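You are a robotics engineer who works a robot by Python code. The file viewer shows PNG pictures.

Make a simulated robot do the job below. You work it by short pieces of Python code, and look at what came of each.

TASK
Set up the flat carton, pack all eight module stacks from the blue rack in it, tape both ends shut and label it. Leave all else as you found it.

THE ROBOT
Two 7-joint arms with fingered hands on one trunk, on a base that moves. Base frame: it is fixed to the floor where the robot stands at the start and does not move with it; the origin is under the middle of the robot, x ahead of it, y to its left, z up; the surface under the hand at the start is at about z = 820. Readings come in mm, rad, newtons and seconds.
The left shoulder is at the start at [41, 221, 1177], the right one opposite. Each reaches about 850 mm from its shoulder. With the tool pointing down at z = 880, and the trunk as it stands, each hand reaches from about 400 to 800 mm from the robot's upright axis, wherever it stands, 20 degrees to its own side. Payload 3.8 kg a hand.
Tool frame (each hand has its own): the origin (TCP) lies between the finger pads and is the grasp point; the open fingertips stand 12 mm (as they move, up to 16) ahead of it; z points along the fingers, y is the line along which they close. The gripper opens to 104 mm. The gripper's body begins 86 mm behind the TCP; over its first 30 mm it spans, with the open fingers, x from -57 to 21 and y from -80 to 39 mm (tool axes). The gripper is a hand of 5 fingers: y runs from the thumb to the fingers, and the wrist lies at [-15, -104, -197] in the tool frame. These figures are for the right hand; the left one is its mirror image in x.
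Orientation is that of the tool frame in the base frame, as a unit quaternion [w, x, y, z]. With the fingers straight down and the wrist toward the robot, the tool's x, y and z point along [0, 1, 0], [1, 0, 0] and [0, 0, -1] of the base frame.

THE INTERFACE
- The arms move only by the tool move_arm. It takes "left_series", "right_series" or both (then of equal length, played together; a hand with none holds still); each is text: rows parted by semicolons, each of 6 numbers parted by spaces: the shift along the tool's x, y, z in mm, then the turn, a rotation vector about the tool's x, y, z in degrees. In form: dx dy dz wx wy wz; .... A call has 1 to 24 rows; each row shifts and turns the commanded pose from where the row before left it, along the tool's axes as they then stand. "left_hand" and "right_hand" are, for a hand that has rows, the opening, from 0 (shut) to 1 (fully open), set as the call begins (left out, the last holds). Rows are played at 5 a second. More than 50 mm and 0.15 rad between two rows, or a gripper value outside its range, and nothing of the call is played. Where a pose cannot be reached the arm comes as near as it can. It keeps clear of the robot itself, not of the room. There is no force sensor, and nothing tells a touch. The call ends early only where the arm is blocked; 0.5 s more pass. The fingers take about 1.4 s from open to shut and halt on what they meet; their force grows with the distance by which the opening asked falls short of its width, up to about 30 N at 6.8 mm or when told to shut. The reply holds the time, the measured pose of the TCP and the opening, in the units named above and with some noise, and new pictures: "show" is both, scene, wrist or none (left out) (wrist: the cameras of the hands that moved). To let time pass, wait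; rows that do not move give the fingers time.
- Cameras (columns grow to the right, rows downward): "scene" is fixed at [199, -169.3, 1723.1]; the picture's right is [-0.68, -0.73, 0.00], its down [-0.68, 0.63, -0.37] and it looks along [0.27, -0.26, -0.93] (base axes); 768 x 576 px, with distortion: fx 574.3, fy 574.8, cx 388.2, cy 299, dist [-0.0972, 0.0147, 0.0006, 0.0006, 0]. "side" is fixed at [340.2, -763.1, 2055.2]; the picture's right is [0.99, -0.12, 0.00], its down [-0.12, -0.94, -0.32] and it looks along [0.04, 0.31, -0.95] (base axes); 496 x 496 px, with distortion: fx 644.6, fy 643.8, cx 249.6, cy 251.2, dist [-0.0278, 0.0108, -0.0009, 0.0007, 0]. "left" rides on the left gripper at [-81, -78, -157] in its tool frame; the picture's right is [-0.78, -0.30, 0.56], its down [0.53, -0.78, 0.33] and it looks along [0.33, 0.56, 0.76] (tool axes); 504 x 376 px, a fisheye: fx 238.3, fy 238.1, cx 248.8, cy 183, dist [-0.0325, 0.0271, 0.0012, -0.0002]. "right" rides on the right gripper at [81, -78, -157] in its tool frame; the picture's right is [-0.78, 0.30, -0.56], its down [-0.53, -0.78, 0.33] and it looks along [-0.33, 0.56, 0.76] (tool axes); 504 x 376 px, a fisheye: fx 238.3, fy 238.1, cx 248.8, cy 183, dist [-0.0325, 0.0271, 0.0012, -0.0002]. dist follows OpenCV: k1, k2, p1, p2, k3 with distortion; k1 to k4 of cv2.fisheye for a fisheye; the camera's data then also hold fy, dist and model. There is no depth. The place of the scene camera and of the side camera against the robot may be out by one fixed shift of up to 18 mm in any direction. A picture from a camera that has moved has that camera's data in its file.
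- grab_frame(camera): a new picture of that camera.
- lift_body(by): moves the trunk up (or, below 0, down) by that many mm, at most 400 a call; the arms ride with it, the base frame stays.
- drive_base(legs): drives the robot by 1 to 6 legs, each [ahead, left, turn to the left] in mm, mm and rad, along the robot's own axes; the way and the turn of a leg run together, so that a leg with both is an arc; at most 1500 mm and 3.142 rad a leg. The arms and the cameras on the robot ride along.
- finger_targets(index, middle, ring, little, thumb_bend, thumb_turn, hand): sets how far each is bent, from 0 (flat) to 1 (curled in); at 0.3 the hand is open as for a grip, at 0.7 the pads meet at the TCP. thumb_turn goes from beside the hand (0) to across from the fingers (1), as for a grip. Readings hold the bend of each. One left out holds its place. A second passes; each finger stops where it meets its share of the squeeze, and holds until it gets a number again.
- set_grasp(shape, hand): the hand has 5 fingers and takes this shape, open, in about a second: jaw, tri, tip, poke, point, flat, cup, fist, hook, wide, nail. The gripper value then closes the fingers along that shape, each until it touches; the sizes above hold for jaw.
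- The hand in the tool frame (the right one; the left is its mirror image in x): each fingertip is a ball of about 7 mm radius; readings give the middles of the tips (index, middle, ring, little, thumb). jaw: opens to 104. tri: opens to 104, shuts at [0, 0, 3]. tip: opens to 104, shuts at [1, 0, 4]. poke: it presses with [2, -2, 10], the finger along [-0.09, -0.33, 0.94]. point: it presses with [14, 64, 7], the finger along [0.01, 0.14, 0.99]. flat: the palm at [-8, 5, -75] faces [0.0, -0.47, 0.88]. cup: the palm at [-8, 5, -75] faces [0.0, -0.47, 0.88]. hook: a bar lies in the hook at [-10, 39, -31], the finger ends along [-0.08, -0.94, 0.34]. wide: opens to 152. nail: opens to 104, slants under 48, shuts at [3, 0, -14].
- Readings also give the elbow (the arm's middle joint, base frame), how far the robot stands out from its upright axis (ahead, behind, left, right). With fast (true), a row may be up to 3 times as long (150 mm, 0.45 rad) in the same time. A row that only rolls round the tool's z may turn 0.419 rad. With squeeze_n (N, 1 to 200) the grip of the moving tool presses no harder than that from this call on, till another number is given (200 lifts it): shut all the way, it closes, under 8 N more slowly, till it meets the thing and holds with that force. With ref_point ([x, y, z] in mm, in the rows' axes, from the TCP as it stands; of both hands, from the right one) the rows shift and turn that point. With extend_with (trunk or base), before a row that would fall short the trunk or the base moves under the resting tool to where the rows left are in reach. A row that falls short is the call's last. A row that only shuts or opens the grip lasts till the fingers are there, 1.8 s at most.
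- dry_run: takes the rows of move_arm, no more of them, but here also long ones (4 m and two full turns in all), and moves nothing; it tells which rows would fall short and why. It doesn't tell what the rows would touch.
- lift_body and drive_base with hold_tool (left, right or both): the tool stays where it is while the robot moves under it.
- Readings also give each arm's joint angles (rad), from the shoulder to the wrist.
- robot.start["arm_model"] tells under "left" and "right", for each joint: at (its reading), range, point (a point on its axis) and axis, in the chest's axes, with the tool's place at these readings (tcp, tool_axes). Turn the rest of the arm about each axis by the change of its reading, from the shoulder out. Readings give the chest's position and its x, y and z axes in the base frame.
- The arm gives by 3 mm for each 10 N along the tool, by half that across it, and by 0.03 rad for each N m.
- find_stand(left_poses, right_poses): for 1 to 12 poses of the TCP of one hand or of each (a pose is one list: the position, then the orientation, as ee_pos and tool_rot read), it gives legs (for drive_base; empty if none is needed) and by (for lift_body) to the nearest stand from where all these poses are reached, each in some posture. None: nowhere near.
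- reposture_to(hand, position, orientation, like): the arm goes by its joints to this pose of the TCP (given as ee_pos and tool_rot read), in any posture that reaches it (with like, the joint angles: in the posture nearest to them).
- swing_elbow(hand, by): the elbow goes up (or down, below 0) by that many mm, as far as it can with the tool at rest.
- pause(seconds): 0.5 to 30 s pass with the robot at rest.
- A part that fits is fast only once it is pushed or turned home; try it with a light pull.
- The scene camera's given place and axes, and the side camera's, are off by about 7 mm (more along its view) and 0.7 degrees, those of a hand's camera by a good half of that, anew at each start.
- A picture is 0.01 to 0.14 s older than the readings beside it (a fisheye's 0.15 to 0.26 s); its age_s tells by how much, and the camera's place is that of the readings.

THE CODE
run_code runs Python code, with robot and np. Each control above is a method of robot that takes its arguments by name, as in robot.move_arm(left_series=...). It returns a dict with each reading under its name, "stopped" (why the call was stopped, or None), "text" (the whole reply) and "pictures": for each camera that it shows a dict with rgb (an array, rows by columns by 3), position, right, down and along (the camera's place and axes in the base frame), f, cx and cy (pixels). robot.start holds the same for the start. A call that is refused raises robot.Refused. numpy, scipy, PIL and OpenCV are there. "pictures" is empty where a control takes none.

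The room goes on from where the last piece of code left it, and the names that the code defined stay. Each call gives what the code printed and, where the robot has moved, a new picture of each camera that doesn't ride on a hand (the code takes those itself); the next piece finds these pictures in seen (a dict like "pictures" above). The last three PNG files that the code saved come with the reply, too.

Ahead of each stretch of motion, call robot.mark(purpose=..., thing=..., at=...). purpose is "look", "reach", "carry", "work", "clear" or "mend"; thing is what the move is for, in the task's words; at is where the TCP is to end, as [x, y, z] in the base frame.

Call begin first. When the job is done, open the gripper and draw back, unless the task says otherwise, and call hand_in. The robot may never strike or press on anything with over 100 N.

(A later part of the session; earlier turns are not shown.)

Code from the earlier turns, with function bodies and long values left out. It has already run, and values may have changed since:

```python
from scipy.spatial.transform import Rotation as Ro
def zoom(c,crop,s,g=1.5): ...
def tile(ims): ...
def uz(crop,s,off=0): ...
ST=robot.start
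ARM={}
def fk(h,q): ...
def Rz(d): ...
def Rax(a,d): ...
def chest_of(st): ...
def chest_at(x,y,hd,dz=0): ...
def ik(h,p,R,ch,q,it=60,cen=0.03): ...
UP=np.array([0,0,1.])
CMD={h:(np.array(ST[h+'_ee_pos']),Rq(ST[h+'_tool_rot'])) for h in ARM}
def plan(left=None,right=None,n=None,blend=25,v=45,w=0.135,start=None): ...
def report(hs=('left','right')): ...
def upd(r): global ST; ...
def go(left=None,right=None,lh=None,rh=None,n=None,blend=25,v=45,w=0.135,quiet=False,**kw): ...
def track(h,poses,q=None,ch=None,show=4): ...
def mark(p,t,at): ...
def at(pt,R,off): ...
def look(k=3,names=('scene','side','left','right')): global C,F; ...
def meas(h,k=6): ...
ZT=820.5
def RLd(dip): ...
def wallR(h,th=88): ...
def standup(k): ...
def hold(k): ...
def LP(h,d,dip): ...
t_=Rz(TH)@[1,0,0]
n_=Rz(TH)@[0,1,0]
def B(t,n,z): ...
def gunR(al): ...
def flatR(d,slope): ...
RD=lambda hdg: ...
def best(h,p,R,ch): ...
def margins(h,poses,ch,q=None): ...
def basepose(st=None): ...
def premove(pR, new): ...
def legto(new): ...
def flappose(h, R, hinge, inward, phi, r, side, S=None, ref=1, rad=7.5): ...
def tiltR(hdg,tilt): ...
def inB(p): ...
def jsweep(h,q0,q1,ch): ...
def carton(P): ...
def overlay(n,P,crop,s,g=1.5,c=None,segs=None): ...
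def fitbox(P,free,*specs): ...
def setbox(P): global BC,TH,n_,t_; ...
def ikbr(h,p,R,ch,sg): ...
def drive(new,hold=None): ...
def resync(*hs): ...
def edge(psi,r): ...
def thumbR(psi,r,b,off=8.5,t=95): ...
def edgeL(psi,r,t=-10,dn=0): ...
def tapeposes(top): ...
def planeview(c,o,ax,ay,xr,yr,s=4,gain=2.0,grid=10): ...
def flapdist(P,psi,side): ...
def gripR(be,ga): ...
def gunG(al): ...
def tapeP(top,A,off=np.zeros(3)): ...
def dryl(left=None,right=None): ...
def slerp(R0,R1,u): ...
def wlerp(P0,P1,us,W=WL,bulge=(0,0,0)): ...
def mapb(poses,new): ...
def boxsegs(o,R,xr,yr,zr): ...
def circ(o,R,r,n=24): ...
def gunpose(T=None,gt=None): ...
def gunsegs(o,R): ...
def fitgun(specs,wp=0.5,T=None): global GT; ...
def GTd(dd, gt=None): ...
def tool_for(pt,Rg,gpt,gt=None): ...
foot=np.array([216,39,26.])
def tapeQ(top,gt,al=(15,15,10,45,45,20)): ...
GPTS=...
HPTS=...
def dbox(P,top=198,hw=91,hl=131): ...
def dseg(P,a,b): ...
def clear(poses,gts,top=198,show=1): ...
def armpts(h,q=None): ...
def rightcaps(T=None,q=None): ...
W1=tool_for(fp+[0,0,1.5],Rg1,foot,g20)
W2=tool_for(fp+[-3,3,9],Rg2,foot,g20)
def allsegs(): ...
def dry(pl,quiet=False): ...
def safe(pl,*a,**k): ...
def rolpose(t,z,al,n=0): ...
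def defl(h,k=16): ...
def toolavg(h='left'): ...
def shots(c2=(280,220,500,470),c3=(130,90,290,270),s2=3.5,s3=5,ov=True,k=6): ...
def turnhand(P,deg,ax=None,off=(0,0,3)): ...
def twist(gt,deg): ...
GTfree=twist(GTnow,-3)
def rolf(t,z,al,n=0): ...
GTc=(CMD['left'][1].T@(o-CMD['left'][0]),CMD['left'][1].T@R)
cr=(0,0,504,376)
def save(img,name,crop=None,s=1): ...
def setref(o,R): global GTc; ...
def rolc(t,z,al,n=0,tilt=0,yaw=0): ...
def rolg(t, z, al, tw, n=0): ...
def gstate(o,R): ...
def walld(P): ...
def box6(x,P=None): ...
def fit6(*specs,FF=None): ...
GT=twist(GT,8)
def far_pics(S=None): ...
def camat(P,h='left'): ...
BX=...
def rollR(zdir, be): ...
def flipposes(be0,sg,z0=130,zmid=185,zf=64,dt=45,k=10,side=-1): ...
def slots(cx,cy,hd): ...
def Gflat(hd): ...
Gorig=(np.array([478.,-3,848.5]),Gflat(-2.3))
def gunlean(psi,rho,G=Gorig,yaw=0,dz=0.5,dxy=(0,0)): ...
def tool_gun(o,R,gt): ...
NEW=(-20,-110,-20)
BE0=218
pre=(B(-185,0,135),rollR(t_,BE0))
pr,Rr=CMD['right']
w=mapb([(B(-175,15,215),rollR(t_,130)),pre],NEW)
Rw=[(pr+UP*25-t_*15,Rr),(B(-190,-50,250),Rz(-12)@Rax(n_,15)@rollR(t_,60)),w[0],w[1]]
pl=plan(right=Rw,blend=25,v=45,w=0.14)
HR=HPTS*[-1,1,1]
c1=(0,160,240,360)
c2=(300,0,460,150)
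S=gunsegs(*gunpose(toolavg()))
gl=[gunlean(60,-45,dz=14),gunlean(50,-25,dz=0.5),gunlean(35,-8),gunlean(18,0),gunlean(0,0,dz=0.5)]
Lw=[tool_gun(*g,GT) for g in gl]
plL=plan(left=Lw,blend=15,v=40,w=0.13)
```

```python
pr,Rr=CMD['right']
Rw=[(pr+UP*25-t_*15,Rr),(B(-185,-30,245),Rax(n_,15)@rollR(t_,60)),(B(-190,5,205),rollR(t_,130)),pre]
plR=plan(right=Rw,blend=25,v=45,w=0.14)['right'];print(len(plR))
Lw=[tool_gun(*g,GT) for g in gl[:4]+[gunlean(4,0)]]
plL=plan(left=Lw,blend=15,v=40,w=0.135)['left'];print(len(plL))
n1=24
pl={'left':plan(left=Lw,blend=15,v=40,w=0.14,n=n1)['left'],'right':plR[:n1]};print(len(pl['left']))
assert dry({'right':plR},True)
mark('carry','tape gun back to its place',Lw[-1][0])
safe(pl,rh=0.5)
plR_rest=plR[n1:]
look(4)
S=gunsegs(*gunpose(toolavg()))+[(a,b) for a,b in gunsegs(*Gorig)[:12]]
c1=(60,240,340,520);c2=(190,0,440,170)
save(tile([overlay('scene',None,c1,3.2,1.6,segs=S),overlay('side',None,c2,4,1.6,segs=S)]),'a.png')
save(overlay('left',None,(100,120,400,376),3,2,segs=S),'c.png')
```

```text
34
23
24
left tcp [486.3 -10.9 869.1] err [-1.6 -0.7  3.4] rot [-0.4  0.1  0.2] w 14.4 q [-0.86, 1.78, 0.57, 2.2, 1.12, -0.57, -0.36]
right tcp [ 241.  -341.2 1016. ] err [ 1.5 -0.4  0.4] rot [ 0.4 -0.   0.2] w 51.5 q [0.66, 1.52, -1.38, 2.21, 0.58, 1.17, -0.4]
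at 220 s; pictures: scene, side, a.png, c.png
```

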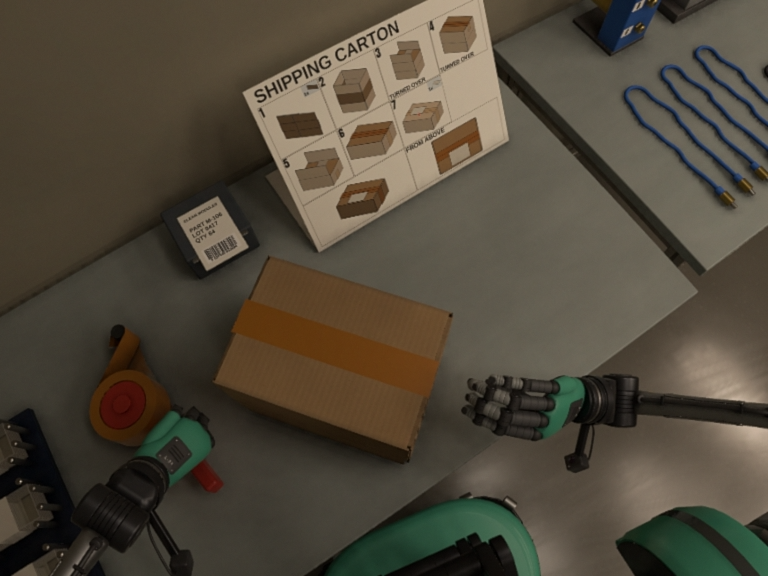

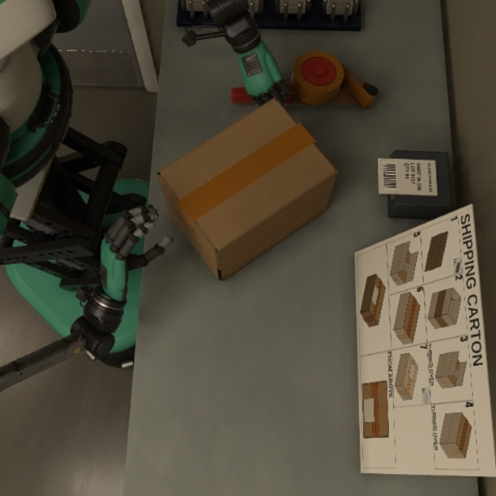

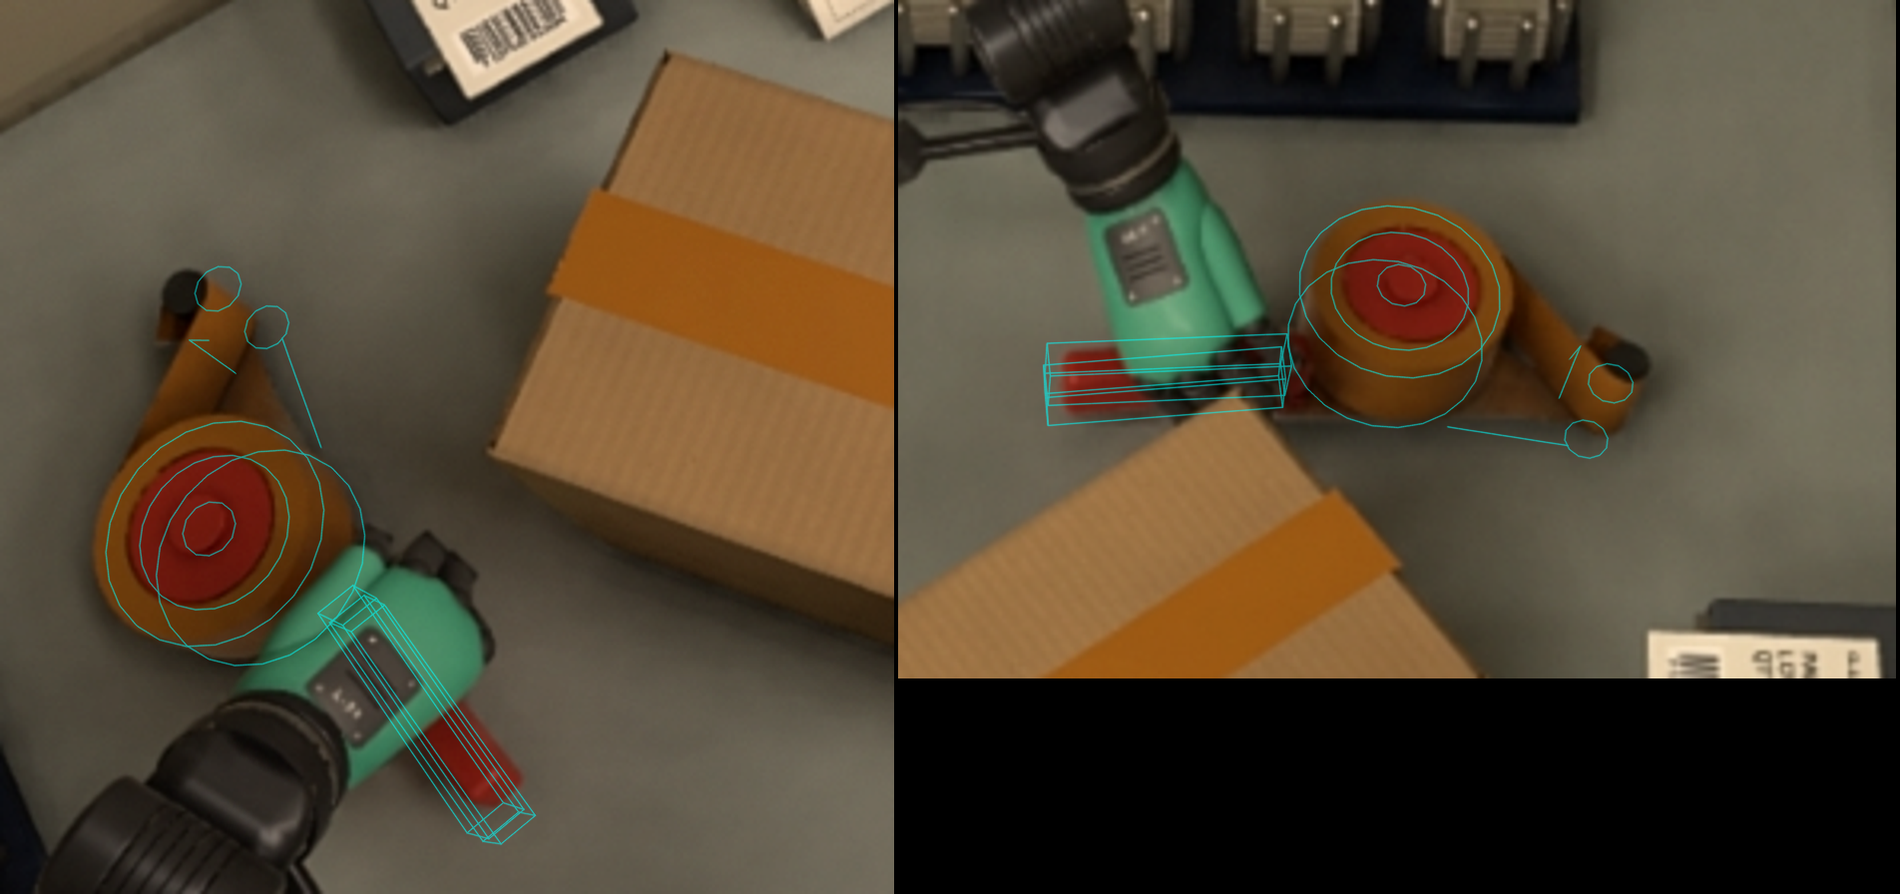

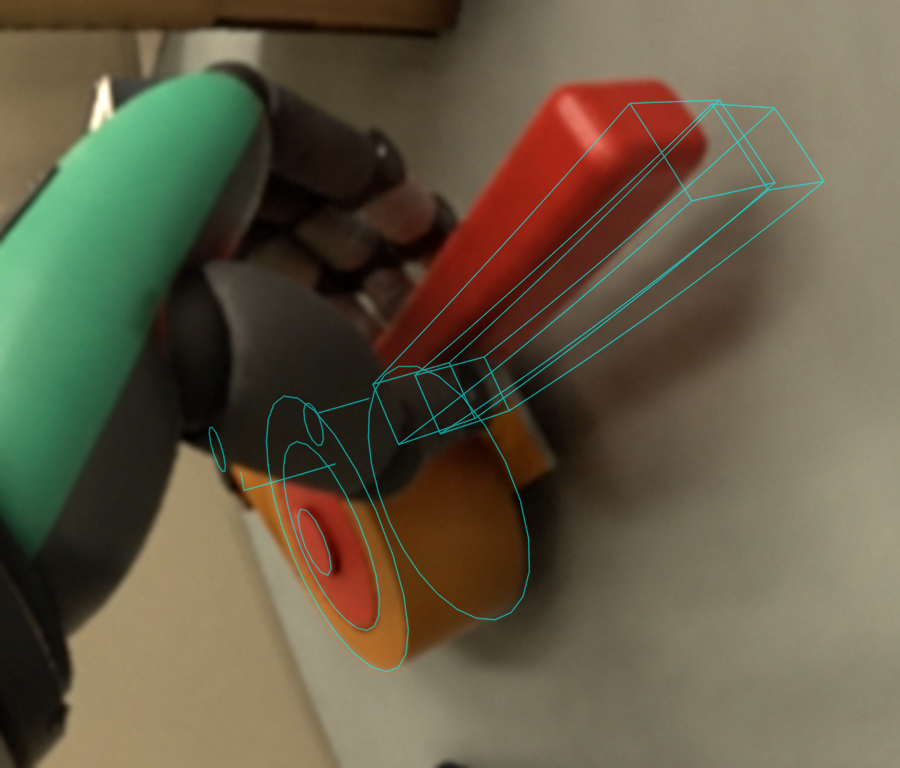

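```python
c3=(200,240,470,480);cS=(150,80,360,290)
save(tile([zoom(C['scene'],c3,3.5,1.7),zoom(C['side'],cS,4,1.7)]),'c.png')
save(zoom(C['right'],cr,3,1.8),'b.png')
ch=chest_of(ST)
THl=np.array([0.8,-13,2.5])
def pivR(be,tl): 
    R=rollR(-t_,be);return R@Rax([1,0,0],-tl)
for be in(0,30,60,90):
  for tl in(15,25):
    R=pivR(be,tl);ps=[at(B(138.5+d,0,z),R,THl) for d,z in[(0,130),(10,190),(60,62)]]
    o=[ik('left',p,Rm,ch,np.array([0.7,1.4,-0.5,1.3,1.8,-1.1,1.5]),80) for p,Rm in ps]
    H=ps[2][0]+HPTS@R.T
    print(be,tl,'y',(R[:,1]@np.c_[t_,n_,UP]).round(2).tolist(),'thumb lead',round(float(-t_@R@(THl-[-6.4,11.6,4.4])),1),[(round(x[1]),round(x[2],2)) for x in o],o[0][0].round(1),'zmin',round(H[:,2].min()-ZT))
```

```text
0 15 y [0.26, 0.0, -0.97] thumb lead 4.5 [(0, np.float64(0.19)), (0, np.float64(0.11)), (57, np.float64(0.15))] [ 1.5  0.3 -1.3  0.6  1.9 -1.8  1.1] zmin 21
0 25 y [0.42, -0.0, -0.91] thumb lead 8.7 [(0, np.float64(0.31)), (0, np.float64(0.22)), (27, np.float64(0.26))] [ 1.5  0.5 -1.4  0.8  1.9 -1.7  1.2] zmin 24
30 15 y [0.26, -0.48, -0.84] thumb lead 4.5 [(0, np.float64(0.5)), (0, np.float64(0.44)), (13, np.float64(0.37))] [ 1.2  0.6 -0.9  1.   1.8 -1.5  0.9] zmin -1
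30 25 y [0.42, -0.45, -0.78] thumb lead 8.7 [(0, np.float64(0.63)), (0, np.float64(0.57)), (0, np.float64(0.58))] [ 1.1  0.7 -0.9  1.3  1.7 -1.4  1.1] zmin 2
60 15 y [0.26, -0.84, -0.48] thumb lead 4.5 [(0, np.float64(0.61)), (0, np.float64(0.58)), (2, np.float64(0.16))] [ 0.8  0.5 -0.4  1.1  1.8 -1.4  0.5] zmin -6
60 25 y [0.42, -0.78, -0.45] thumb lead 8.7 [(0, np.float64(0.78)), (0, np.float64(0.74)), (0, np.float64(0.68))] [ 0.7  0.6 -0.4  1.4  1.7 -1.2  0.7] zmin -4
90 15 y [0.26, -0.97, -0.0] thumb lead 4.5 [(0, np.float64(0.55)), (0, np.float64(0.56)), (30, np.float64(0.35))] [ 0.7  0.3 -0.1  1.   1.9 -1.5  0. ] zmin 8
90 25 y [0.42, -0.91, -0.0] thumb lead 8.7 [(0, np.float64(0.68)), (0, np.float64(0.73)), (0, np.float64(0.44))] [ 0.5  0.3 -0.   1.2  1.8 -1.3  0.1] zmin 8
at 220 s; pictures: c.png, b.png
```

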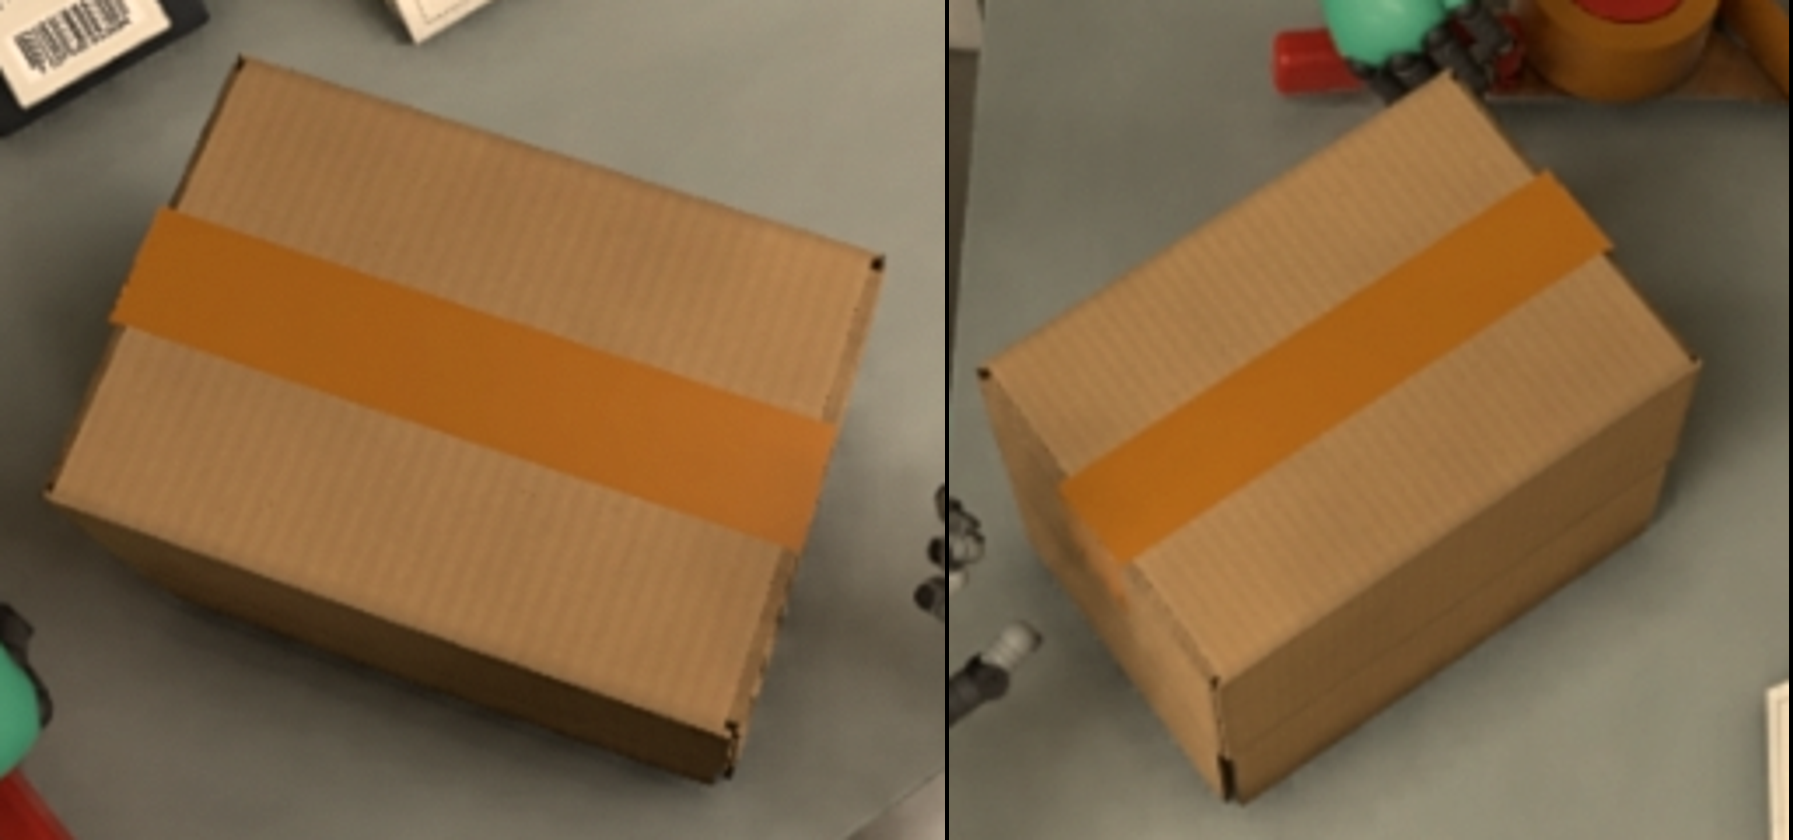

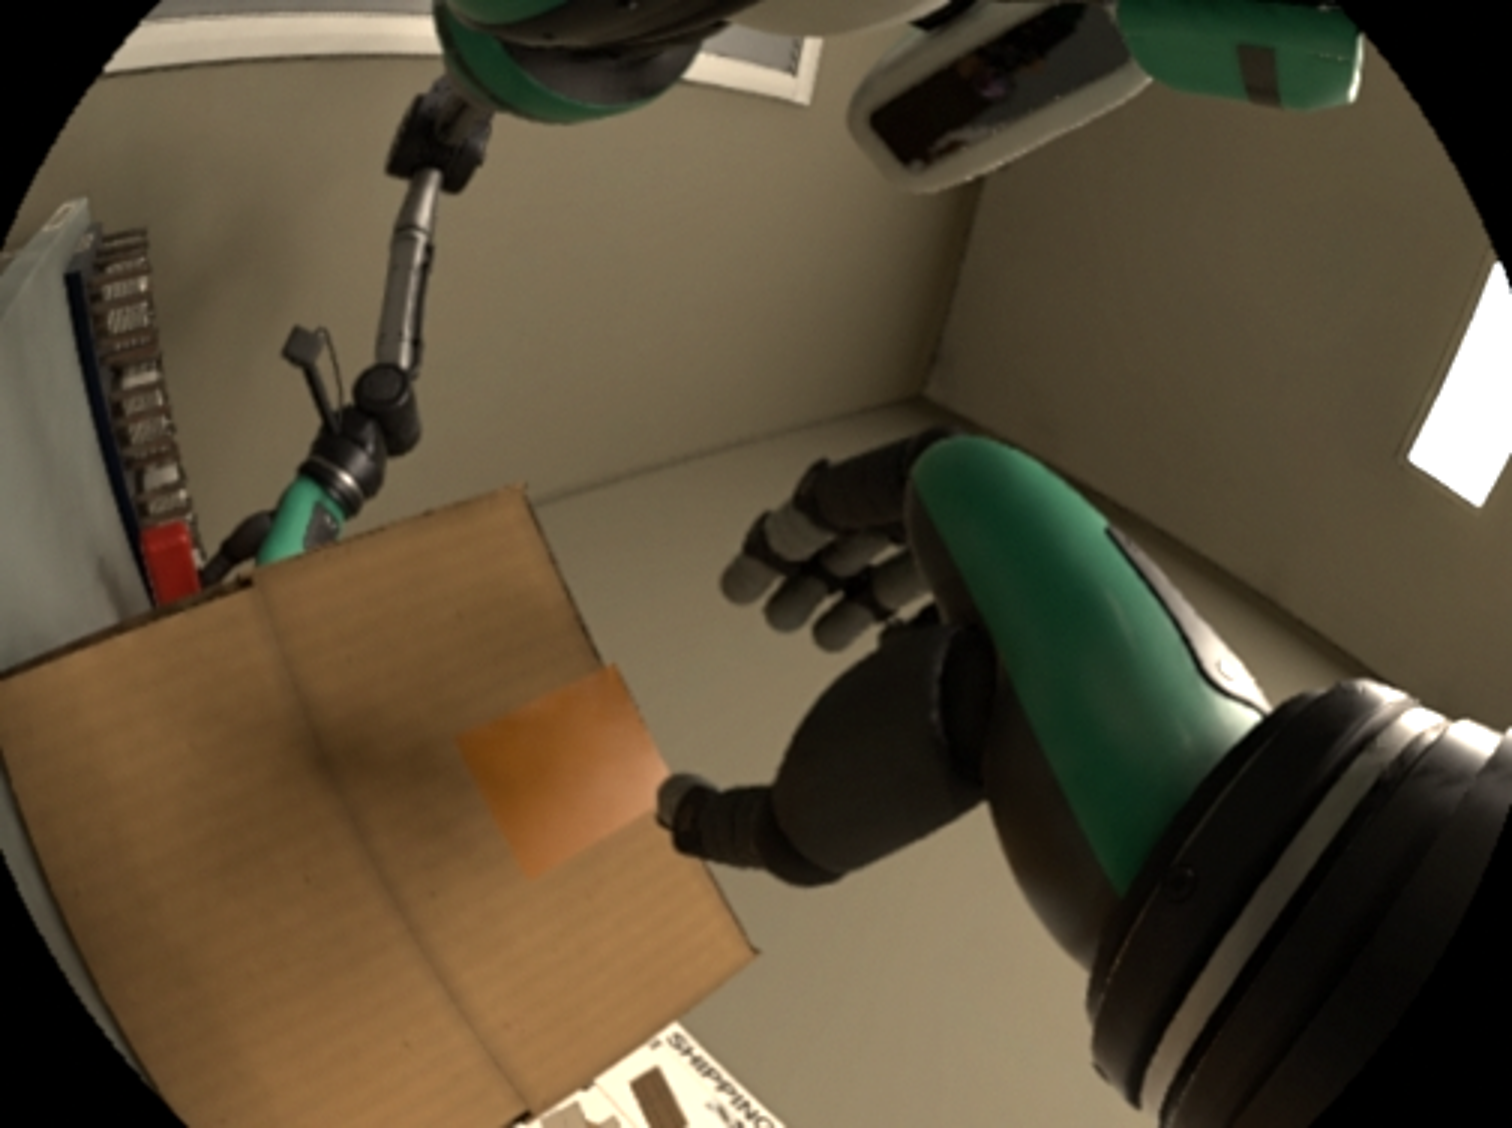

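```python
BX=fitbox(BX,['x','y','h','L'],('scene',uz(c3,3.5),{'wfr':(239,55),'wfl':(44,494),'wnl':(733,730),'wnr':(885,256)}),
 ('side',uz(cS,4,949),{'wfl':(1448,69),'wfr':(1702,360),'wnl':(977,372),'wnr':(1215,689),'gnr':(1234,803)}),
 ('right',uz(cr,3),{'wnl':(524,485),'wnr':(757,952),'bnl':(255,575),'bnr':(527,1114)}));setbox(BX);HL=BX['L']/2
Z0=128
RPV=pivR(20,28)
Pflat=tool_gun(*gunlean(0,0,dz=0),GT)
mark('carry','tape gun back to its place',Pflat[0])
safe(plan(left=[Pflat],v=10))
p,Rm=CMD['left']
preL=at(B(HL+7+25,0,Z0+5),RPV,THl)
Lw=[(p-Rm[:,2]*25+UP*35,Rm),(B(215,125,190),slerp(Rm,RPV,0.5)),preL]
plL=plan(left=Lw,blend=25,v=45,w=0.14)['left'];print(len(plL),dry({'left':plL}));track('left',plL,show=3)
G=Gorig[0]+[8,5,0]+GPTS@Gorig[1].T
print([(round(dbox(P[0]+HPTS@P[1].T)),round(np.linalg.norm((P[0]+HPTS@P[1].T)[:,None]-G[None],axis=2).min())) for P in plL])
```

```text
{'x': 407.1, 'y': -254.8, 'h': 28.5, 'sk': 0.0, 'zb': 92.1, 'n': 90.0, 'f': 90.0, 'l': 90.0, 'r': 90.0, 'W': 183.7, 'L': 263.1}
resid mm {'wfr@0': 2.1, 'wfl@1': 0.5, 'wnl@2': 0.7, 'wnr@3': 0.7, 'wfl@4': 2.1, 'wfr@5': 1.5, 'wnl@6': 0.8, 'wnr@7': 0.5, 'gnr@8': 4.5, 'wnl@9': 0.8, 'wnr@10': 2.4, 'bnl@11': 2.3, 'bnr@12': 2.0}
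left tcp [484.6 -10.7 852.5] err [-0.7 -0.6  2.2] rot [-0.1 -0.   0. ] w 14.4 q [-0.92, 1.78, 0.56, 2.22, 0.85, -0.53, -0.18]
dry n=20: left hand would fall short: row 20 (row 20: joint 1, 2 at its end (1 is at the shoulder); short by 5.0 mm and 0.035 rad; another posture of the arm reaches the last pose; with extend_with the robot looks for a place from which the rows are in reach)
20 False
   2 [-0.46, 1.92, 0.32, 2.26, 1.25, -0.63, -0.13] e 0 m 0.25 [ 263.  311. 1250.]
   5 [-0.53, 2.09, 0.48, 2.05, 1.69, -0.74, -0.03] e 0 m 0.46 [ 285.  277. 1285.]
   8 [-0.65, 2.17, 0.66, 1.79, 1.99, -0.94, 0.09] e 0 m 0.39 [ 305.  252. 1289.]
   11 [-0.83, 2.28, 0.8, 1.55, 2.17, -1.08, 0.29] e 0 m 0.29 [ 332.  218. 1279.]
   14 [-1.03, 2.39, 0.89, 1.34, 2.32, -1.13, 0.54] e 0 m 0.12 [ 358.  181. 1254.]
   17 [-1.15, 2.5, 0.9, 1.17, 2.51, -1.13, 0.77] e 10 m 0.00 [ 373.  147. 1233.]
   19 [-1.15, 2.57, 0.83, 1.1, 2.67, -1.11, 0.86] e 34 m 0.00 [ 377.  130. 1234.]
left worst margin 0.00 err 34 step 0.26
[(50, 26), (50, 58), (44, 72), (32, 78), (26, 82), (31, 88), (44, 94), (57, 101), (63, 107), (70, 114), (66, 110), (53, 99), (45, 89), (41, 81), (38, 78), (35, 79), (33, 84), (31, 80), (30, 80), (29, 81)]
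at 221 s; pictures: scene, side
```

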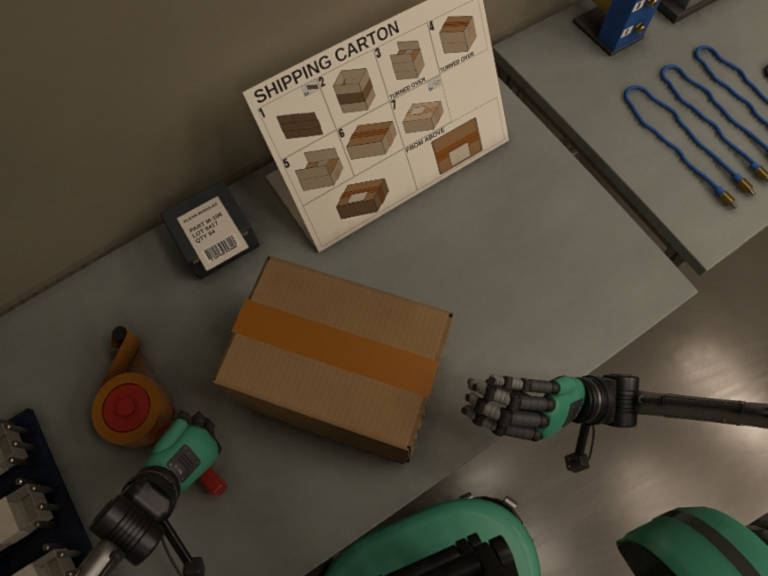

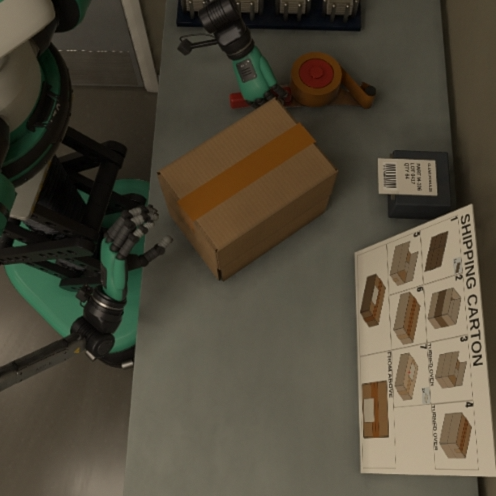

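```python
mark('clear','tape gun',p+UP*60)
go(left=[CMD['left']],lh=0.45,quiet=True)
preR=(B(-HL-11-22,0,Z0+3),rollR(t_,BE0))
plR=plan(right=[(B(-186,3,175),rollR(t_,170)),preR],blend=20,v=45,w=0.14)['right']
up=(p-Rm[:,2]*25+UP*35,Rm);up2=(p-Rm[:,2]*25+UP*95+np.array([45,10,0]),slerp(Rm,RPV,0.2))
pl={'right':plR,'left':plan(left=[up,up2],blend=20,n=len(plR))['left']}
print(len(plR),[round(dbox(P[0]+HR@P[1].T)) for P in plR])
safe(pl,rh=0.4)
r=upd(robot.swing_elbow(hand='left',by=-170));print(r['left_joint angles'],r['left_elbow'],r['stopped']);report()
plL=plan(left=[(B(215,125,190),slerp(Rm,RPV,0.55)),preL],blend=25,v=45,w=0.14)['left'];print(len(plL),dry({'left':plL}));track('left',plL,show=3)
print([(round(dbox(P[0]+HPTS@P[1].T)),round(np.linalg.norm((P[0]+HPTS@P[1].T)[:,None]-G[None],axis=2).min())) for P in plL])
```

```text
11 [57, 56, 56, 55, 52, 48, 45, 42, 38, 35, 34]
right tcp [ 264.9 -334.3  951.8] err [ 2.4 -0.8  0.3] rot [-0.1 -0.   0.3] w 41.2 q [0.47, 1.2, -1.52, 2.17, 1.25, 1.32, 0.03]
left tcp [517.   -4.3 969.9] err [-0.7 -0.1  3.4] rot [-0.2  0.  -0.1] w 46.2 q [-0.65, 1.87, 0.69, 2.06, 1.58, -0.88, -0.2]
[-0.977, 1.796, 1.073, 2.063, 1.51, -0.993, -0.208] [273.2, 315.2, 1200.7] None
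left tcp [517.4  -4.7 969.8] err [-0.3 -0.5  3.3] rot [-0.2 -0.1 -0.2] w 46.2 q [-0.98, 1.8, 1.07, 2.06, 1.51, -0.99, -0.21]
right tcp [ 265.1 -334.2  952.2] err [ 2.6 -0.7  0.7] rot [-0.2 -0.2  0.4] w 41.2 q [0.47, 1.2, -1.52, 2.18, 1.25, 1.32, 0.02]
dry n=15: every row is in reach
15 True
   2 [-0.63, 2.07, 0.66, 1.88, 1.86, -0.93, -0.01] e 0 m 0.49 [ 295.  274. 1272.]
   5 [-0.72, 2.2, 0.74, 1.66, 2.1, -1.06, 0.19] e 0 m 0.37 [ 316.  242. 1282.]
   8 [-0.92, 2.32, 0.85, 1.44, 2.26, -1.13, 0.45] e 0 m 0.23 [ 346.  202. 1265.]
   11 [-1.12, 2.44, 0.94, 1.24, 2.4, -1.15, 0.71] e 0 m 0.03 [ 369.  165. 1234.]
   14 [-1.15, 2.56, 0.85, 1.11, 2.65, -1.11, 0.87] e 29 m 0.00 [ 378.  132. 1230.]
left worst margin 0.00 err 29 step 0.28
[(55, 101), (60, 102), (69, 104), (72, 105), (72, 107), (75, 110), (64, 107), (51, 95), (44, 85), (41, 78), (37, 77), (34, 82), (32, 79), (30, 79), (29, 81)]
at 226 s; pictures: scene, side
```

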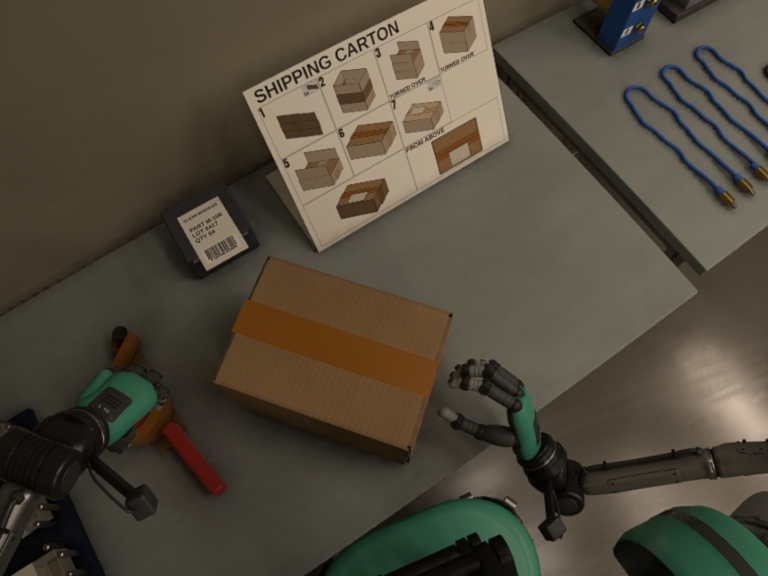

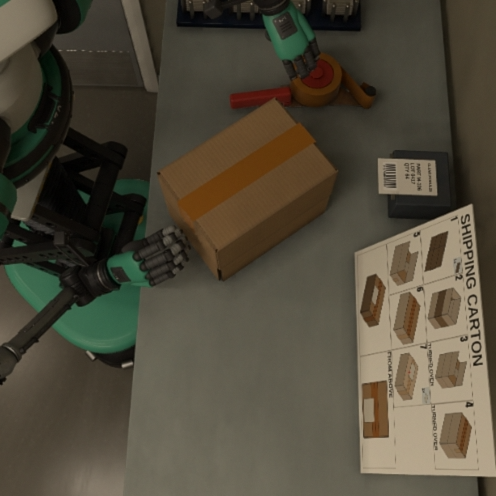

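```python
ch=chest_of(ST);q0=np.array(ST['left_joint angles'])
def jpath(h,q0,q1,k=12):
    o=[]
    for u in np.linspace(0,1,k):
        t,R,P,A=fk(h,q0+(q1-q0)*u);o.append((ch[0]+ch[1]@t,ch[1]@R))
    return o
for tgt in[at(B(HL+45,10,Z0+25),RPV,THl),at(B(HL+70,40,Z0+60),RPV,THl)]:
  for seed in([1.1,0.8,-0.9,1.3,1.7,-1.3,1.1],[0.8,1.3,-0.6,1.3,2.1,-1.2,1.0]):
    q1,e,m,el=ik('left',*tgt,ch,np.array(seed),60,0.005);print(q1.round(2).tolist(),round(e),round(m,2),el.round())
    print([(round(dbox(P[0]+HPTS@P[1].T)),round(np.linalg.norm((P[0]+HPTS@P[1].T)[:,None]-G[None],axis=2).min()),inB(P[0]).round().tolist()) for P in jpath('left',q0,q1,8)])
```

```text
[1.33, 0.67, -1.05, 1.1, 1.72, -1.55, 1.14] 0 0.46 [ 370.  153. 1102.]
[(53, 99, [217.0, 167.0, 149.0]), (173, 92, [289.0, 237.0, 152.0]), (243, 86, [318.0, 282.0, 133.0]), (243, 60, [316.0, 279.0, 100.0]), (194, 22, [294.0, 229.0, 75.0]), (124, 14, [259.0, 150.0, 75.0]), (75, 16, [218.0, 70.0, 100.0]), (42, 81, [185.0, 6.0, 144.0])]
[1.31, 0.65, -1.0, 1.1, 1.68, -1.57, 1.14] 0 0.43 [ 369.  151. 1096.]
[(53, 99, [217.0, 167.0, 149.0]), (174, 93, [290.0, 237.0, 153.0]), (247, 88, [321.0, 284.0, 134.0]), (247, 64, [320.0, 282.0, 101.0]), (199, 20, [298.0, 233.0, 76.0]), (129, 13, [263.0, 154.0, 74.0]), (78, 17, [221.0, 72.0, 99.0]), (42, 81, [185.0, 6.0, 144.0])]
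[1.39, 0.74, -1.05, 1.1, 1.77, -1.62, 1.11] 0 0.38 [ 369.  173. 1119.]
[(53, 99, [217.0, 167.0, 149.0]), (170, 96, [287.0, 235.0, 156.0]), (241, 93, [317.0, 280.0, 143.0]), (245, 74, [317.0, 281.0, 117.0]), (203, 42, [299.0, 237.0, 98.0]), (141, 12, [270.0, 167.0, 102.0]), (93, 27, [237.0, 94.0, 131.0]), (67, 96, [210.0, 36.0, 179.0])]
[1.36, 0.73, -0.99, 1.1, 1.73, -1.65, 1.12] 0 0.36 [ 368.  171. 1113.]
[(53, 99, [217.0, 167.0, 149.0]), (171, 97, [289.0, 236.0, 157.0]), (244, 96, [319.0, 282.0, 145.0]), (249, 78, [320.0, 284.0, 119.0]), (208, 43, [303.0, 241.0, 99.0]), (146, 10, [274.0, 170.0, 102.0]), (96, 28, [239.0, 96.0, 130.0]), (67, 96, [210.0, 36.0, 179.0])]
at 226 s; pictures: none, as the robot has not moved
```

```python
Rm=CMD['left'][1]
for pos,u in[(B(225,130,200),0.3),(B(215,90,230),0.6),(B(205,50,230),0.9),(B(200,30,215),1.0)]:
  tgt=(pos,slerp(Rm,RPV,u))
  for seed in([0.4,1.5,-0.3,1.6,2.0,-0.9,0.6],[0.9,1.3,-0.7,1.5,2.0,-1.1,0.8]):
    q1,e,m,el=ik('left',*tgt,ch,np.array(seed),40,0.0);J=jpath('left',q0,q1,14)
    print(inB(pos).round(),q1.round(2).tolist(),round(e),round(m,2),el.round(),'box',round(min(dbox(P[0]+HPTS@P[1].T) for P in J)),'gun',round(min(np.linalg.norm((P[0]+HPTS@P[1].T)[:,None]-G[None],axis=2).min() for P in J)),'zmin',round(min((P[0]+HPTS@P[1].T)[:,2].min() for P in J)-ZT),'len',round(sum(np.linalg.norm(a[0]-b[0]) for a,b in zip(J,J[1:]))),'wall',round(min(walld(P[0]+HPTS@P[1].T) for P in J)))
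```

```text
[225. 130. 200.] [1.13, 0.92, -0.64, 1.69, 1.32, -1.72, 0.14] 0 0.29 [ 335.  231. 1092.] box 53 gun 85 zmin 134 len 344 wall 250
[225. 130. 200.] [1.27, 1.0, -0.85, 1.69, 1.43, -1.62, 0.16] 0 0.39 [ 333.  246. 1120.] box 53 gun 85 zmin 135 len 315 wall 250
[215.  90. 230.] [1.3, 0.74, -0.69, 1.37, 1.39, -1.87, 0.58] 0 0.14 [ 364.  179. 1108.] box 53 gun 64 zmin 109 len 453 wall 242
[215.  90. 230.] [1.4, 0.81, -0.88, 1.37, 1.52, -1.78, 0.59] 0 0.23 [ 363.  195. 1130.] box 53 gun 60 zmin 108 len 422 wall 242
[205.  50. 230.] [1.31, 0.65, -0.68, 1.17, 1.49, -1.87, 1.04] 0 0.13 [ 371.  153. 1104.] box 53 gun 42 zmin 85 len 515 wall 214
[205.  50. 230.] [1.41, 0.72, -0.89, 1.17, 1.64, -1.78, 1.04] 0 0.23 [ 371.  169. 1126.] box 53 gun 34 zmin 84 len 479 wall 214
[200.  30. 215.] [1.28, 0.61, -0.67, 1.13, 1.51, -1.83, 1.19] 0 0.18 [ 370.  146. 1095.] box 53 gun 28 zmin 71 len 535 wall 192
[200.  30. 215.] [1.37, 0.69, -0.89, 1.13, 1.68, -1.73, 1.19] 0 0.28 [ 371.  162. 1117.] box 53 gun 23 zmin 71 len 496 wall 192
at 226 s; pictures: none, as the robot has not moved
```

```python
tgt=(B(225,130,200),slerp(Rm,RPV,0.3));qt=Ro.from_matrix(tgt[1]).as_quat()[[3,0,1,2]]
mark('reach','carton, far end wall',preL[0])
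r=upd(robot.reposture_to(hand='left',position=[float(x) for x in tgt[0]],orientation=[float(x) for x in qt],like=[1.27,1.0,-0.85,1.69,1.43,-1.62,0.16]))
print(r['stopped'],r['left_joint angles'],r['left_elbow']);CMD['left']=tgt;report()
plL=plan(left=[(B(210,75,185),slerp(Rm,RPV,0.7)),preL],blend=25,v=45,w=0.14)['left'];print(len(plL),dry({'left':plL}));track('left',plL,show=3)
print([(round(dbox(P[0]+HPTS@P[1].T)),round(np.linalg.norm((P[0]+HPTS@P[1].T)[:,None]-G[None],axis=2).min())) for P in plL])
```

```text
None [-1.086, 2.054, 1.271, 1.682, 1.794, -1.25, 0.138] [322.0, 264.8, 1224.9]
left tcp [ 540.8  -32.4 1019.2] err [-1.8  0.7 -1.3] rot [0.  0.2 0. ] w 46.2 q [-1.09, 2.05, 1.27, 1.68, 1.79, -1.25, 0.14]
right tcp [ 264.8 -334.3  952. ] err [ 2.3 -0.8  0.5] rot [-0.2 -0.2  0.4] w 41.2 q [0.46, 1.19, -1.51, 2.16, 1.24, 1.32, 0.03]
dry n=11: left hand would fall short: row 11 (row 11: joint 1, 2 at its end (1 is at the shoulder); short by 9.0 mm and 0.052 rad; another posture of the arm reaches the last pose; with extend_with the robot looks for a place from which the rows are in reach)
11 False
   2 [-0.85, 2.27, 0.84, 1.51, 2.16, -1.13, 0.27] e 0 m 0.30 [ 332.  219. 1278.]
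   5 [-0.99, 2.35, 0.89, 1.32, 2.32, -1.2, 0.51] e 0 m 0.17 [ 351.  191. 1263.]
   8 [-1.15, 2.48, 0.92, 1.16, 2.5, -1.16, 0.77] e 7 m 0.00 [ 372.  152. 1235.]
   10 [-1.15, 2.57, 0.83, 1.1, 2.68, -1.11, 0.85] e 36 m 0.00 [ 376.  129. 1236.]
left worst margin 0.00 err 36 step 0.31
[(80, 126), (72, 120), (65, 113), (59, 106), (57, 100), (55, 95), (49, 87), (43, 85), (37, 83), (32, 79), (29, 81)]
at 231 s; pictures: scene, side
```

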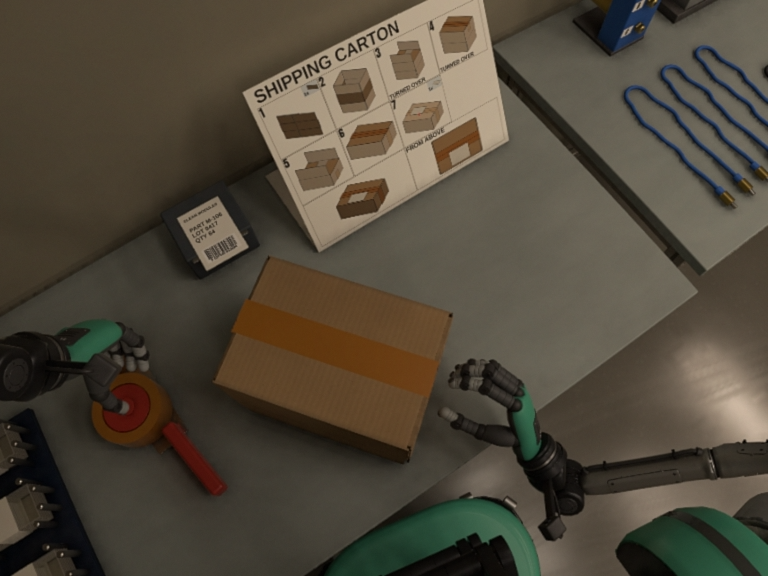

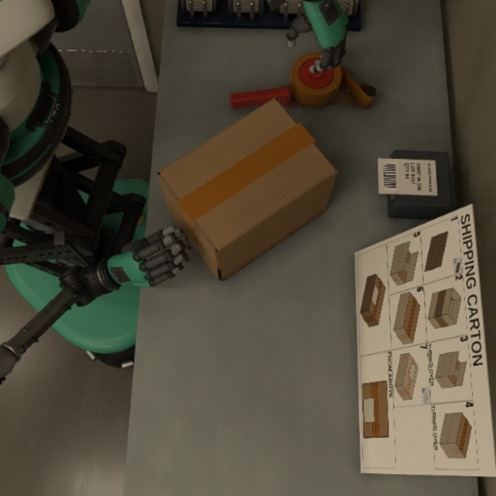

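```python
print(r['text'][:600])
def jstats(q0,q1,h='left'):
    J=jpath(h,q0,q1,25);P=np.array([x[0] for x in J]);a,b=P[0],P[-1]
    dev=dseg(P,a,b+1e-3).max();sink=min(a[2],b[2])-P[:,2].min()
    return dev,sink,min(dbox(x[0]+HPTS@x[1].T) for x in J),min(np.linalg.norm((x[0]+HPTS@x[1].T)[:,None]-G[None],axis=2).min() for x in J),min(walld(x[0]+HPTS@x[1].T) for x in J)
print('earlier attempt dev,sink,box,gun,wall',np.round(jstats(q0,np.array([1.27,1.0,-0.85,1.69,1.43,-1.62,0.16]))))
ch=chest_of(ST);qn=np.array(ST['left_joint angles'])
def selfmotion(h,q,p,R,step,k):
    o=[]
    for i in range(k):
        t,Rt,P,A=fk(h,q);J=np.vstack([np.cross(A,t-P).T/300,A.T]);v=np.linalg.svd(J)[2][-1];v*=np.sign(v[0])
        q,e,m,el=ik(h,p,R,ch,q+step*v,12,0);o.append((q,e,m,el))
    return o
for name,tg in[('here',CMD['left']),('mid',(B(212,80,200),slerp(Rm,RPV,0.65))),('pre',at(B(HL+55,15,Z0+40),RPV,THl))]:
    qa=ik('left',*tg,ch,np.array([1.3,0.9,-0.9,1.4,1.5,-1.6,0.5]),60,0.005)[0]
    for q,e,m,el in selfmotion('left',qa,*tg,-0.25,4)[::-1]+selfmotion('left',qa,*tg,0.25,6):
        if e<3: print(name,q.round(2).tolist(),'m %.2f'%m,el.round(),np.round(jstats(qn,q)))
```

```text
time_s: 230.6
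left_ee_pos: [540.8, -32.4, 1019.2]
left_tool_rot: [-0.128, 0.915, 0.368, -0.103]
left_width: 46.2
left_shape: jaw
left_bend: [0.52, 0.52, 0.52, 0.52, 0.52, 1.0]
left_fingertips: [[-5.7, 31.1, 3.8], [10.4, 29.9, 4.1], [27.9, 31.0, 0.0], [42.2, 33.1, -11.7], [-0.4, -30.7, 3.8]]
left_joint angles: [-1.086, 2.054, 1.271, 1.682, 1.794, -1.25, 0.138]
left_elbow: [322.0, 264.8, 1224.9]
right_ee_pos: [264.8, -334.3, 952.0]
right_tool_rot: [0.143, 0.537, 0.46, 0.693]
right_width: 41.2
right_shape: jaw
right_bend: [0.54, 0.54, 0.53, 0.54, 0.55, 1.0]
right_fingertips: [[5.3, 27.3, 3.6], [-
earlier attempt dev,sink,box,gun,wall [134.   3.  53.  81. 252.]
here [0.97, 0.74, -0.38, 1.69, 1.12, -1.88, 0.06] m 0.13 [ 333.  196. 1054.] [254.  53.  79.  85. 249.]
here [1.05, 0.85, -0.52, 1.69, 1.23, -1.78, 0.11] m 0.23 [ 333.  217. 1077.] [239.  45.  79.  89. 249.]
here [1.14, 0.93, -0.68, 1.69, 1.33, -1.69, 0.13] m 0.32 [ 332.  234. 1100.] [228.  40.  79.  92. 249.]
here [1.26, 1.0, -0.85, 1.69, 1.42, -1.61, 0.15] m 0.40 [ 331.  245. 1123.] [219.  36.  79.  94. 249.]
here [1.53, 1.08, -1.21, 1.69, 1.56, -1.46, 0.16] m 0.54 [ 327.  258. 1163.] [208.  34.  79.  93. 249.]
here [1.67, 1.1, -1.39, 1.69, 1.63, -1.4, 0.16] m 0.61 [ 325.  262. 1181.] [205.  35.  79.  91. 249.]
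here [1.82, 1.11, -1.57, 1.69, 1.69, -1.34, 0.16] m 0.66 [ 323.  263. 1199.] [201.  36.  79.  87. 249.]
here [1.96, 1.1, -1.75, 1.69, 1.75, -1.28, 0.15] m 0.72 [ 321.  263. 1216.] [198.  38.  79.  82. 249.]
here [2.11, 1.08, -1.94, 1.69, 1.81, -1.22, 0.13] m 0.63 [ 318.  262. 1234.] [194.  42.  76.  76. 249.]
here [2.25, 1.05, -2.12, 1.69, 1.89, -1.16, 0.11] m 0.45 [ 315.  258. 1254.] [189.  45.  67.  68. 249.]
mid [1.12, 0.57, -0.43, 1.34, 1.15, -1.96, 0.58] m 0.04 [ 357.  145. 1066.] [284.  77.  60.  43. 241.]
mid [1.18, 0.66, -0.58, 1.34, 1.29, -1.88, 0.61] m 0.13 [ 358.  164. 1084.] [268.  70.  60.  47. 241.]
mid [1.26, 0.74, -0.74, 1.34, 1.41, -1.79, 0.63] m 0.21 [ 359.  179. 1103.] [255.  64.  60.  52. 241.]
mid [1.35, 0.8, -0.91, 1.34, 1.53, -1.71, 0.64] m 0.30 [ 360.  192. 1123.] [244.  61.  60.  50. 241.]
mid [1.57, 0.88, -1.27, 1.34, 1.73, -1.56, 0.63] m 0.44 [ 358.  206. 1164.] [228.  58.  60.  48. 241.]
mid [1.69, 0.9, -1.45, 1.34, 1.83, -1.49, 0.62] m 0.51 [ 357.  209. 1183.] [221.  60.  60.  46. 241.]
mid [1.81, 0.9, -1.64, 1.34, 1.93, -1.43, 0.6] m 0.58 [ 356.  210. 1203.] [215.  62.  58.  41. 241.]
mid [1.93, 0.89, -1.82, 1.34, 2.03, -1.37, 0.57] m 0.64 [ 354.  209. 1222.] [209.  65.  54.  37. 241.]
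mid [2.05, 0.86, -2.0, 1.34, 2.13, -1.3, 0.53] m 0.57 [ 351.  205. 1242.] [203.  69.  45.  29. 241.]
mid [2.16, 0.82, -2.17, 1.34, 2.25, -1.25, 0.49] m 0.39 [ 349.  199. 1262.] [197.  74.  33.  23. 241.]
pre [1.09, 0.39, -0.34, 1.06, 1.13, -1.89, 1.07] m 0.12 [ 356.   96. 1049.] [314.  86.  52.  11. 183.]
pre [1.13, 0.47, -0.5, 1.06, 1.28, -1.82, 1.1] m 0.19 [ 360.  114. 1061.] [297.  78.  52.   6. 183.]
pre [1.19, 0.55, -0.66, 1.06, 1.43, -1.74, 1.11] m 0.27 [ 364.  129. 1076.] [283.  72.  52.   7. 183.]
pre [1.26, 0.61, -0.83, 1.06, 1.57, -1.67, 1.12] m 0.34 [ 367.  141. 1092.] [270.  68.  52.  14. 183.]
pre [1.42, 0.69, -1.19, 1.06, 1.83, -1.53, 1.1] m 0.48 [ 372.  156. 1127.] [248.  64.  52.  11. 183.]
pre [1.52, 0.71, -1.37, 1.06, 1.95, -1.46, 1.08] m 0.54 [ 373.  160. 1145.] [239.  64.  52.  11. 183.]
pre [1.62, 0.72, -1.55, 1.06, 2.08, -1.4, 1.05] m 0.60 [ 375.  161. 1163.] [231.  66.  52.   6. 183.]
pre [1.71, 0.72, -1.73, 1.06, 2.21, -1.35, 1.02] m 0.66 [ 375.  160. 1180.] [224.  68.  51.  14. 183.]
pre [1.81, 0.7, -1.91, 1.06, 2.34, -1.3, 0.97] m 0.52 [ 376.  156. 1198.] [217.  71.  45.  14. 183.]
pre [1.89, 0.67, -2.08, 1.06, 2.48, -1.25, 0.92] m 0.39 [ 375.  150. 1215.] [210.  75.  34.  18. 183.]
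at 231 s; pictures: none, as the robot has not moved
```

```python
def pivR2(be,tl,tx=0): return rollR(-t_,be)@Rax([1,0,0],-tl)@Rax([0,1,0],tx)
TIPL=np.array([[-6.4,11.6,4.4],[10.9,11.2,3.2],[26.7,13.1,-0.2],[42.6,14.4,-12.5],[0.8,-13,2.5]])
HS=HPTS.copy();HS[:,1]=np.where(HS[:,2]>-70,np.clip(HS[:,1],-45,45),HS[:,1])
res=[]
for be in range(20,131,15):
  for tl in(20,30,40):
    for tx in(-20,0,20):
      R=pivR2(be,tl,tx);ps=[at(B(HL+7+d,0,z),R,THl) for d,z in[(25,133),(0,128),(5,185),(50,120),(50,66)]]
      q=qn;o=[]
      for P in [(CMD['left'][0]*.5+ps[0][0]*.5,slerp(CMD['left'][1],R,.5))]+ps: q,e,m,el=ik('left',*P,ch,q,30,0.02);o.append((e,m))
      if max(x[0] for x in o)<2:
        lead=(TIPL-THl)@R.T@t_;res.append((round(min(x[1] for x in o),2),be,tl,tx,lead.round().tolist(),round((ps[-1][0]+HS@R.T)[:,2].min()-ZT),round((((HS-THl)@R.T)@t_)[HS[:,2]<-25].min())))
for x in sorted(res)[::-1][:16]: print(x)
```

```text
at 231 s; pictures: none, as the robot has not moved
```

```python
# targets to the left where the joint path is nearly straight
out=[]
for dx,dy,dz in[(0,60,20),(0,120,20),(30,120,20),(0,180,20),(40,180,20),(-40,120,20),(-60,60,20),(-80,0,30),(-80,80,30),(-120,60,30),(40,60,20),(60,120,20)]:
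  for u in(0,0.3):
    tg=(CMD['left'][0]+[dx,dy,dz],slerp(Rm,RPV,u))
    qa=ik('left',*tg,ch,np.array([1.3,1.1,-1.1,1.7,1.5,-1.4,0.2]),60,0.003)[0]
    for q,e,m,el in selfmotion('left',qa,*tg,-0.3,2)[::-1]+selfmotion('left',qa,*tg,0.3,3):
        if e<3:
            J=jpath('left',qn,q,16);L=sum(np.linalg.norm(a[0]-b[0]) for a,b in zip(J,J[1:]))+np.linalg.norm(tg[0]-preL[0])
            out.append((round(L),(dx,dy,dz),u,q.round(2).tolist(),round(float(m),2),np.round(jstats(qn,q)).tolist()))
for x in sorted(out)[:14]: print(x)
```

```text
(486, (-80, 80, 30), 0, [0.91, 1.63, -0.54, 2.23, 1.67, -1.24, -0.29], 0.28, [71.0, 0.0, 79.0, 131.0, 251.0])
(489, (-120, 60, 30), 0, [0.92, 1.68, -0.53, 2.38, 1.67, -1.22, -0.17], 0.14, [77.0, 0.0, 79.0, 131.0, 251.0])
(501, (-60, 60, 20), 0, [0.93, 1.45, -0.55, 2.17, 1.54, -1.33, -0.26], 0.34, [96.0, 0.0, 79.0, 131.0, 251.0])
(503, (-40, 120, 20), 0, [0.86, 1.66, -0.57, 2.08, 1.72, -1.19, -0.48], 0.44, [46.0, 0.0, 79.0, 131.0, 251.0])
(510, (-80, 80, 30), 0, [1.12, 1.62, -0.74, 2.23, 1.66, -1.26, -0.29], 0.28, [81.0, 0.0, 79.0, 131.0, 251.0])
(513, (-120, 60, 30), 0, [1.13, 1.65, -0.73, 2.38, 1.65, -1.25, -0.16], 0.14, [90.0, 0.0, 79.0, 131.0, 251.0])
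(513, (-60, 60, 20), 0, [1.13, 1.48, -0.77, 2.17, 1.56, -1.3, -0.26], 0.34, [102.0, 0.0, 79.0, 131.0, 251.0])
(530, (-40, 120, 20), 0, [1.08, 1.64, -0.77, 2.08, 1.7, -1.21, -0.48], 0.44, [57.0, 0.0, 79.0, 131.0, 251.0])
(539, (-120, 60, 30), 0.3, [0.96, 1.45, -0.53, 2.18, 1.69, -1.54, 0.28], 0.33, [103.0, 0.0, 79.0, 131.0, 251.0])
(544, (-80, 0, 30), 0, [1.22, 1.27, -0.8, 2.21, 1.44, -1.44, -0.06], 0.3, [155.0, 0.0, 56.0, 131.0, 251.0])
(545, (-60, 60, 20), 0, [1.55, 1.5, -1.2, 2.17, 1.58, -1.27, -0.26], 0.34, [116.0, 0.0, 79.0, 131.0, 251.0])
(549, (-120, 60, 30), 0.3, [1.16, 1.48, -0.74, 2.18, 1.71, -1.51, 0.28], 0.33, [108.0, 0.0, 79.0, 131.0, 251.0])
(550, (-80, 80, 30), 0.3, [0.98, 1.4, -0.54, 2.02, 1.66, -1.58, 0.16], 0.43, [96.0, 0.0, 79.0, 131.0, 251.0])
(551, (-80, 0, 30), 0, [1.05, 1.2, -0.6, 2.21, 1.39, -1.52, -0.07], 0.3, [158.0, 0.0, 56.0, 131.0, 251.0])
at 231 s; pictures: none, as the robot has not moved
```

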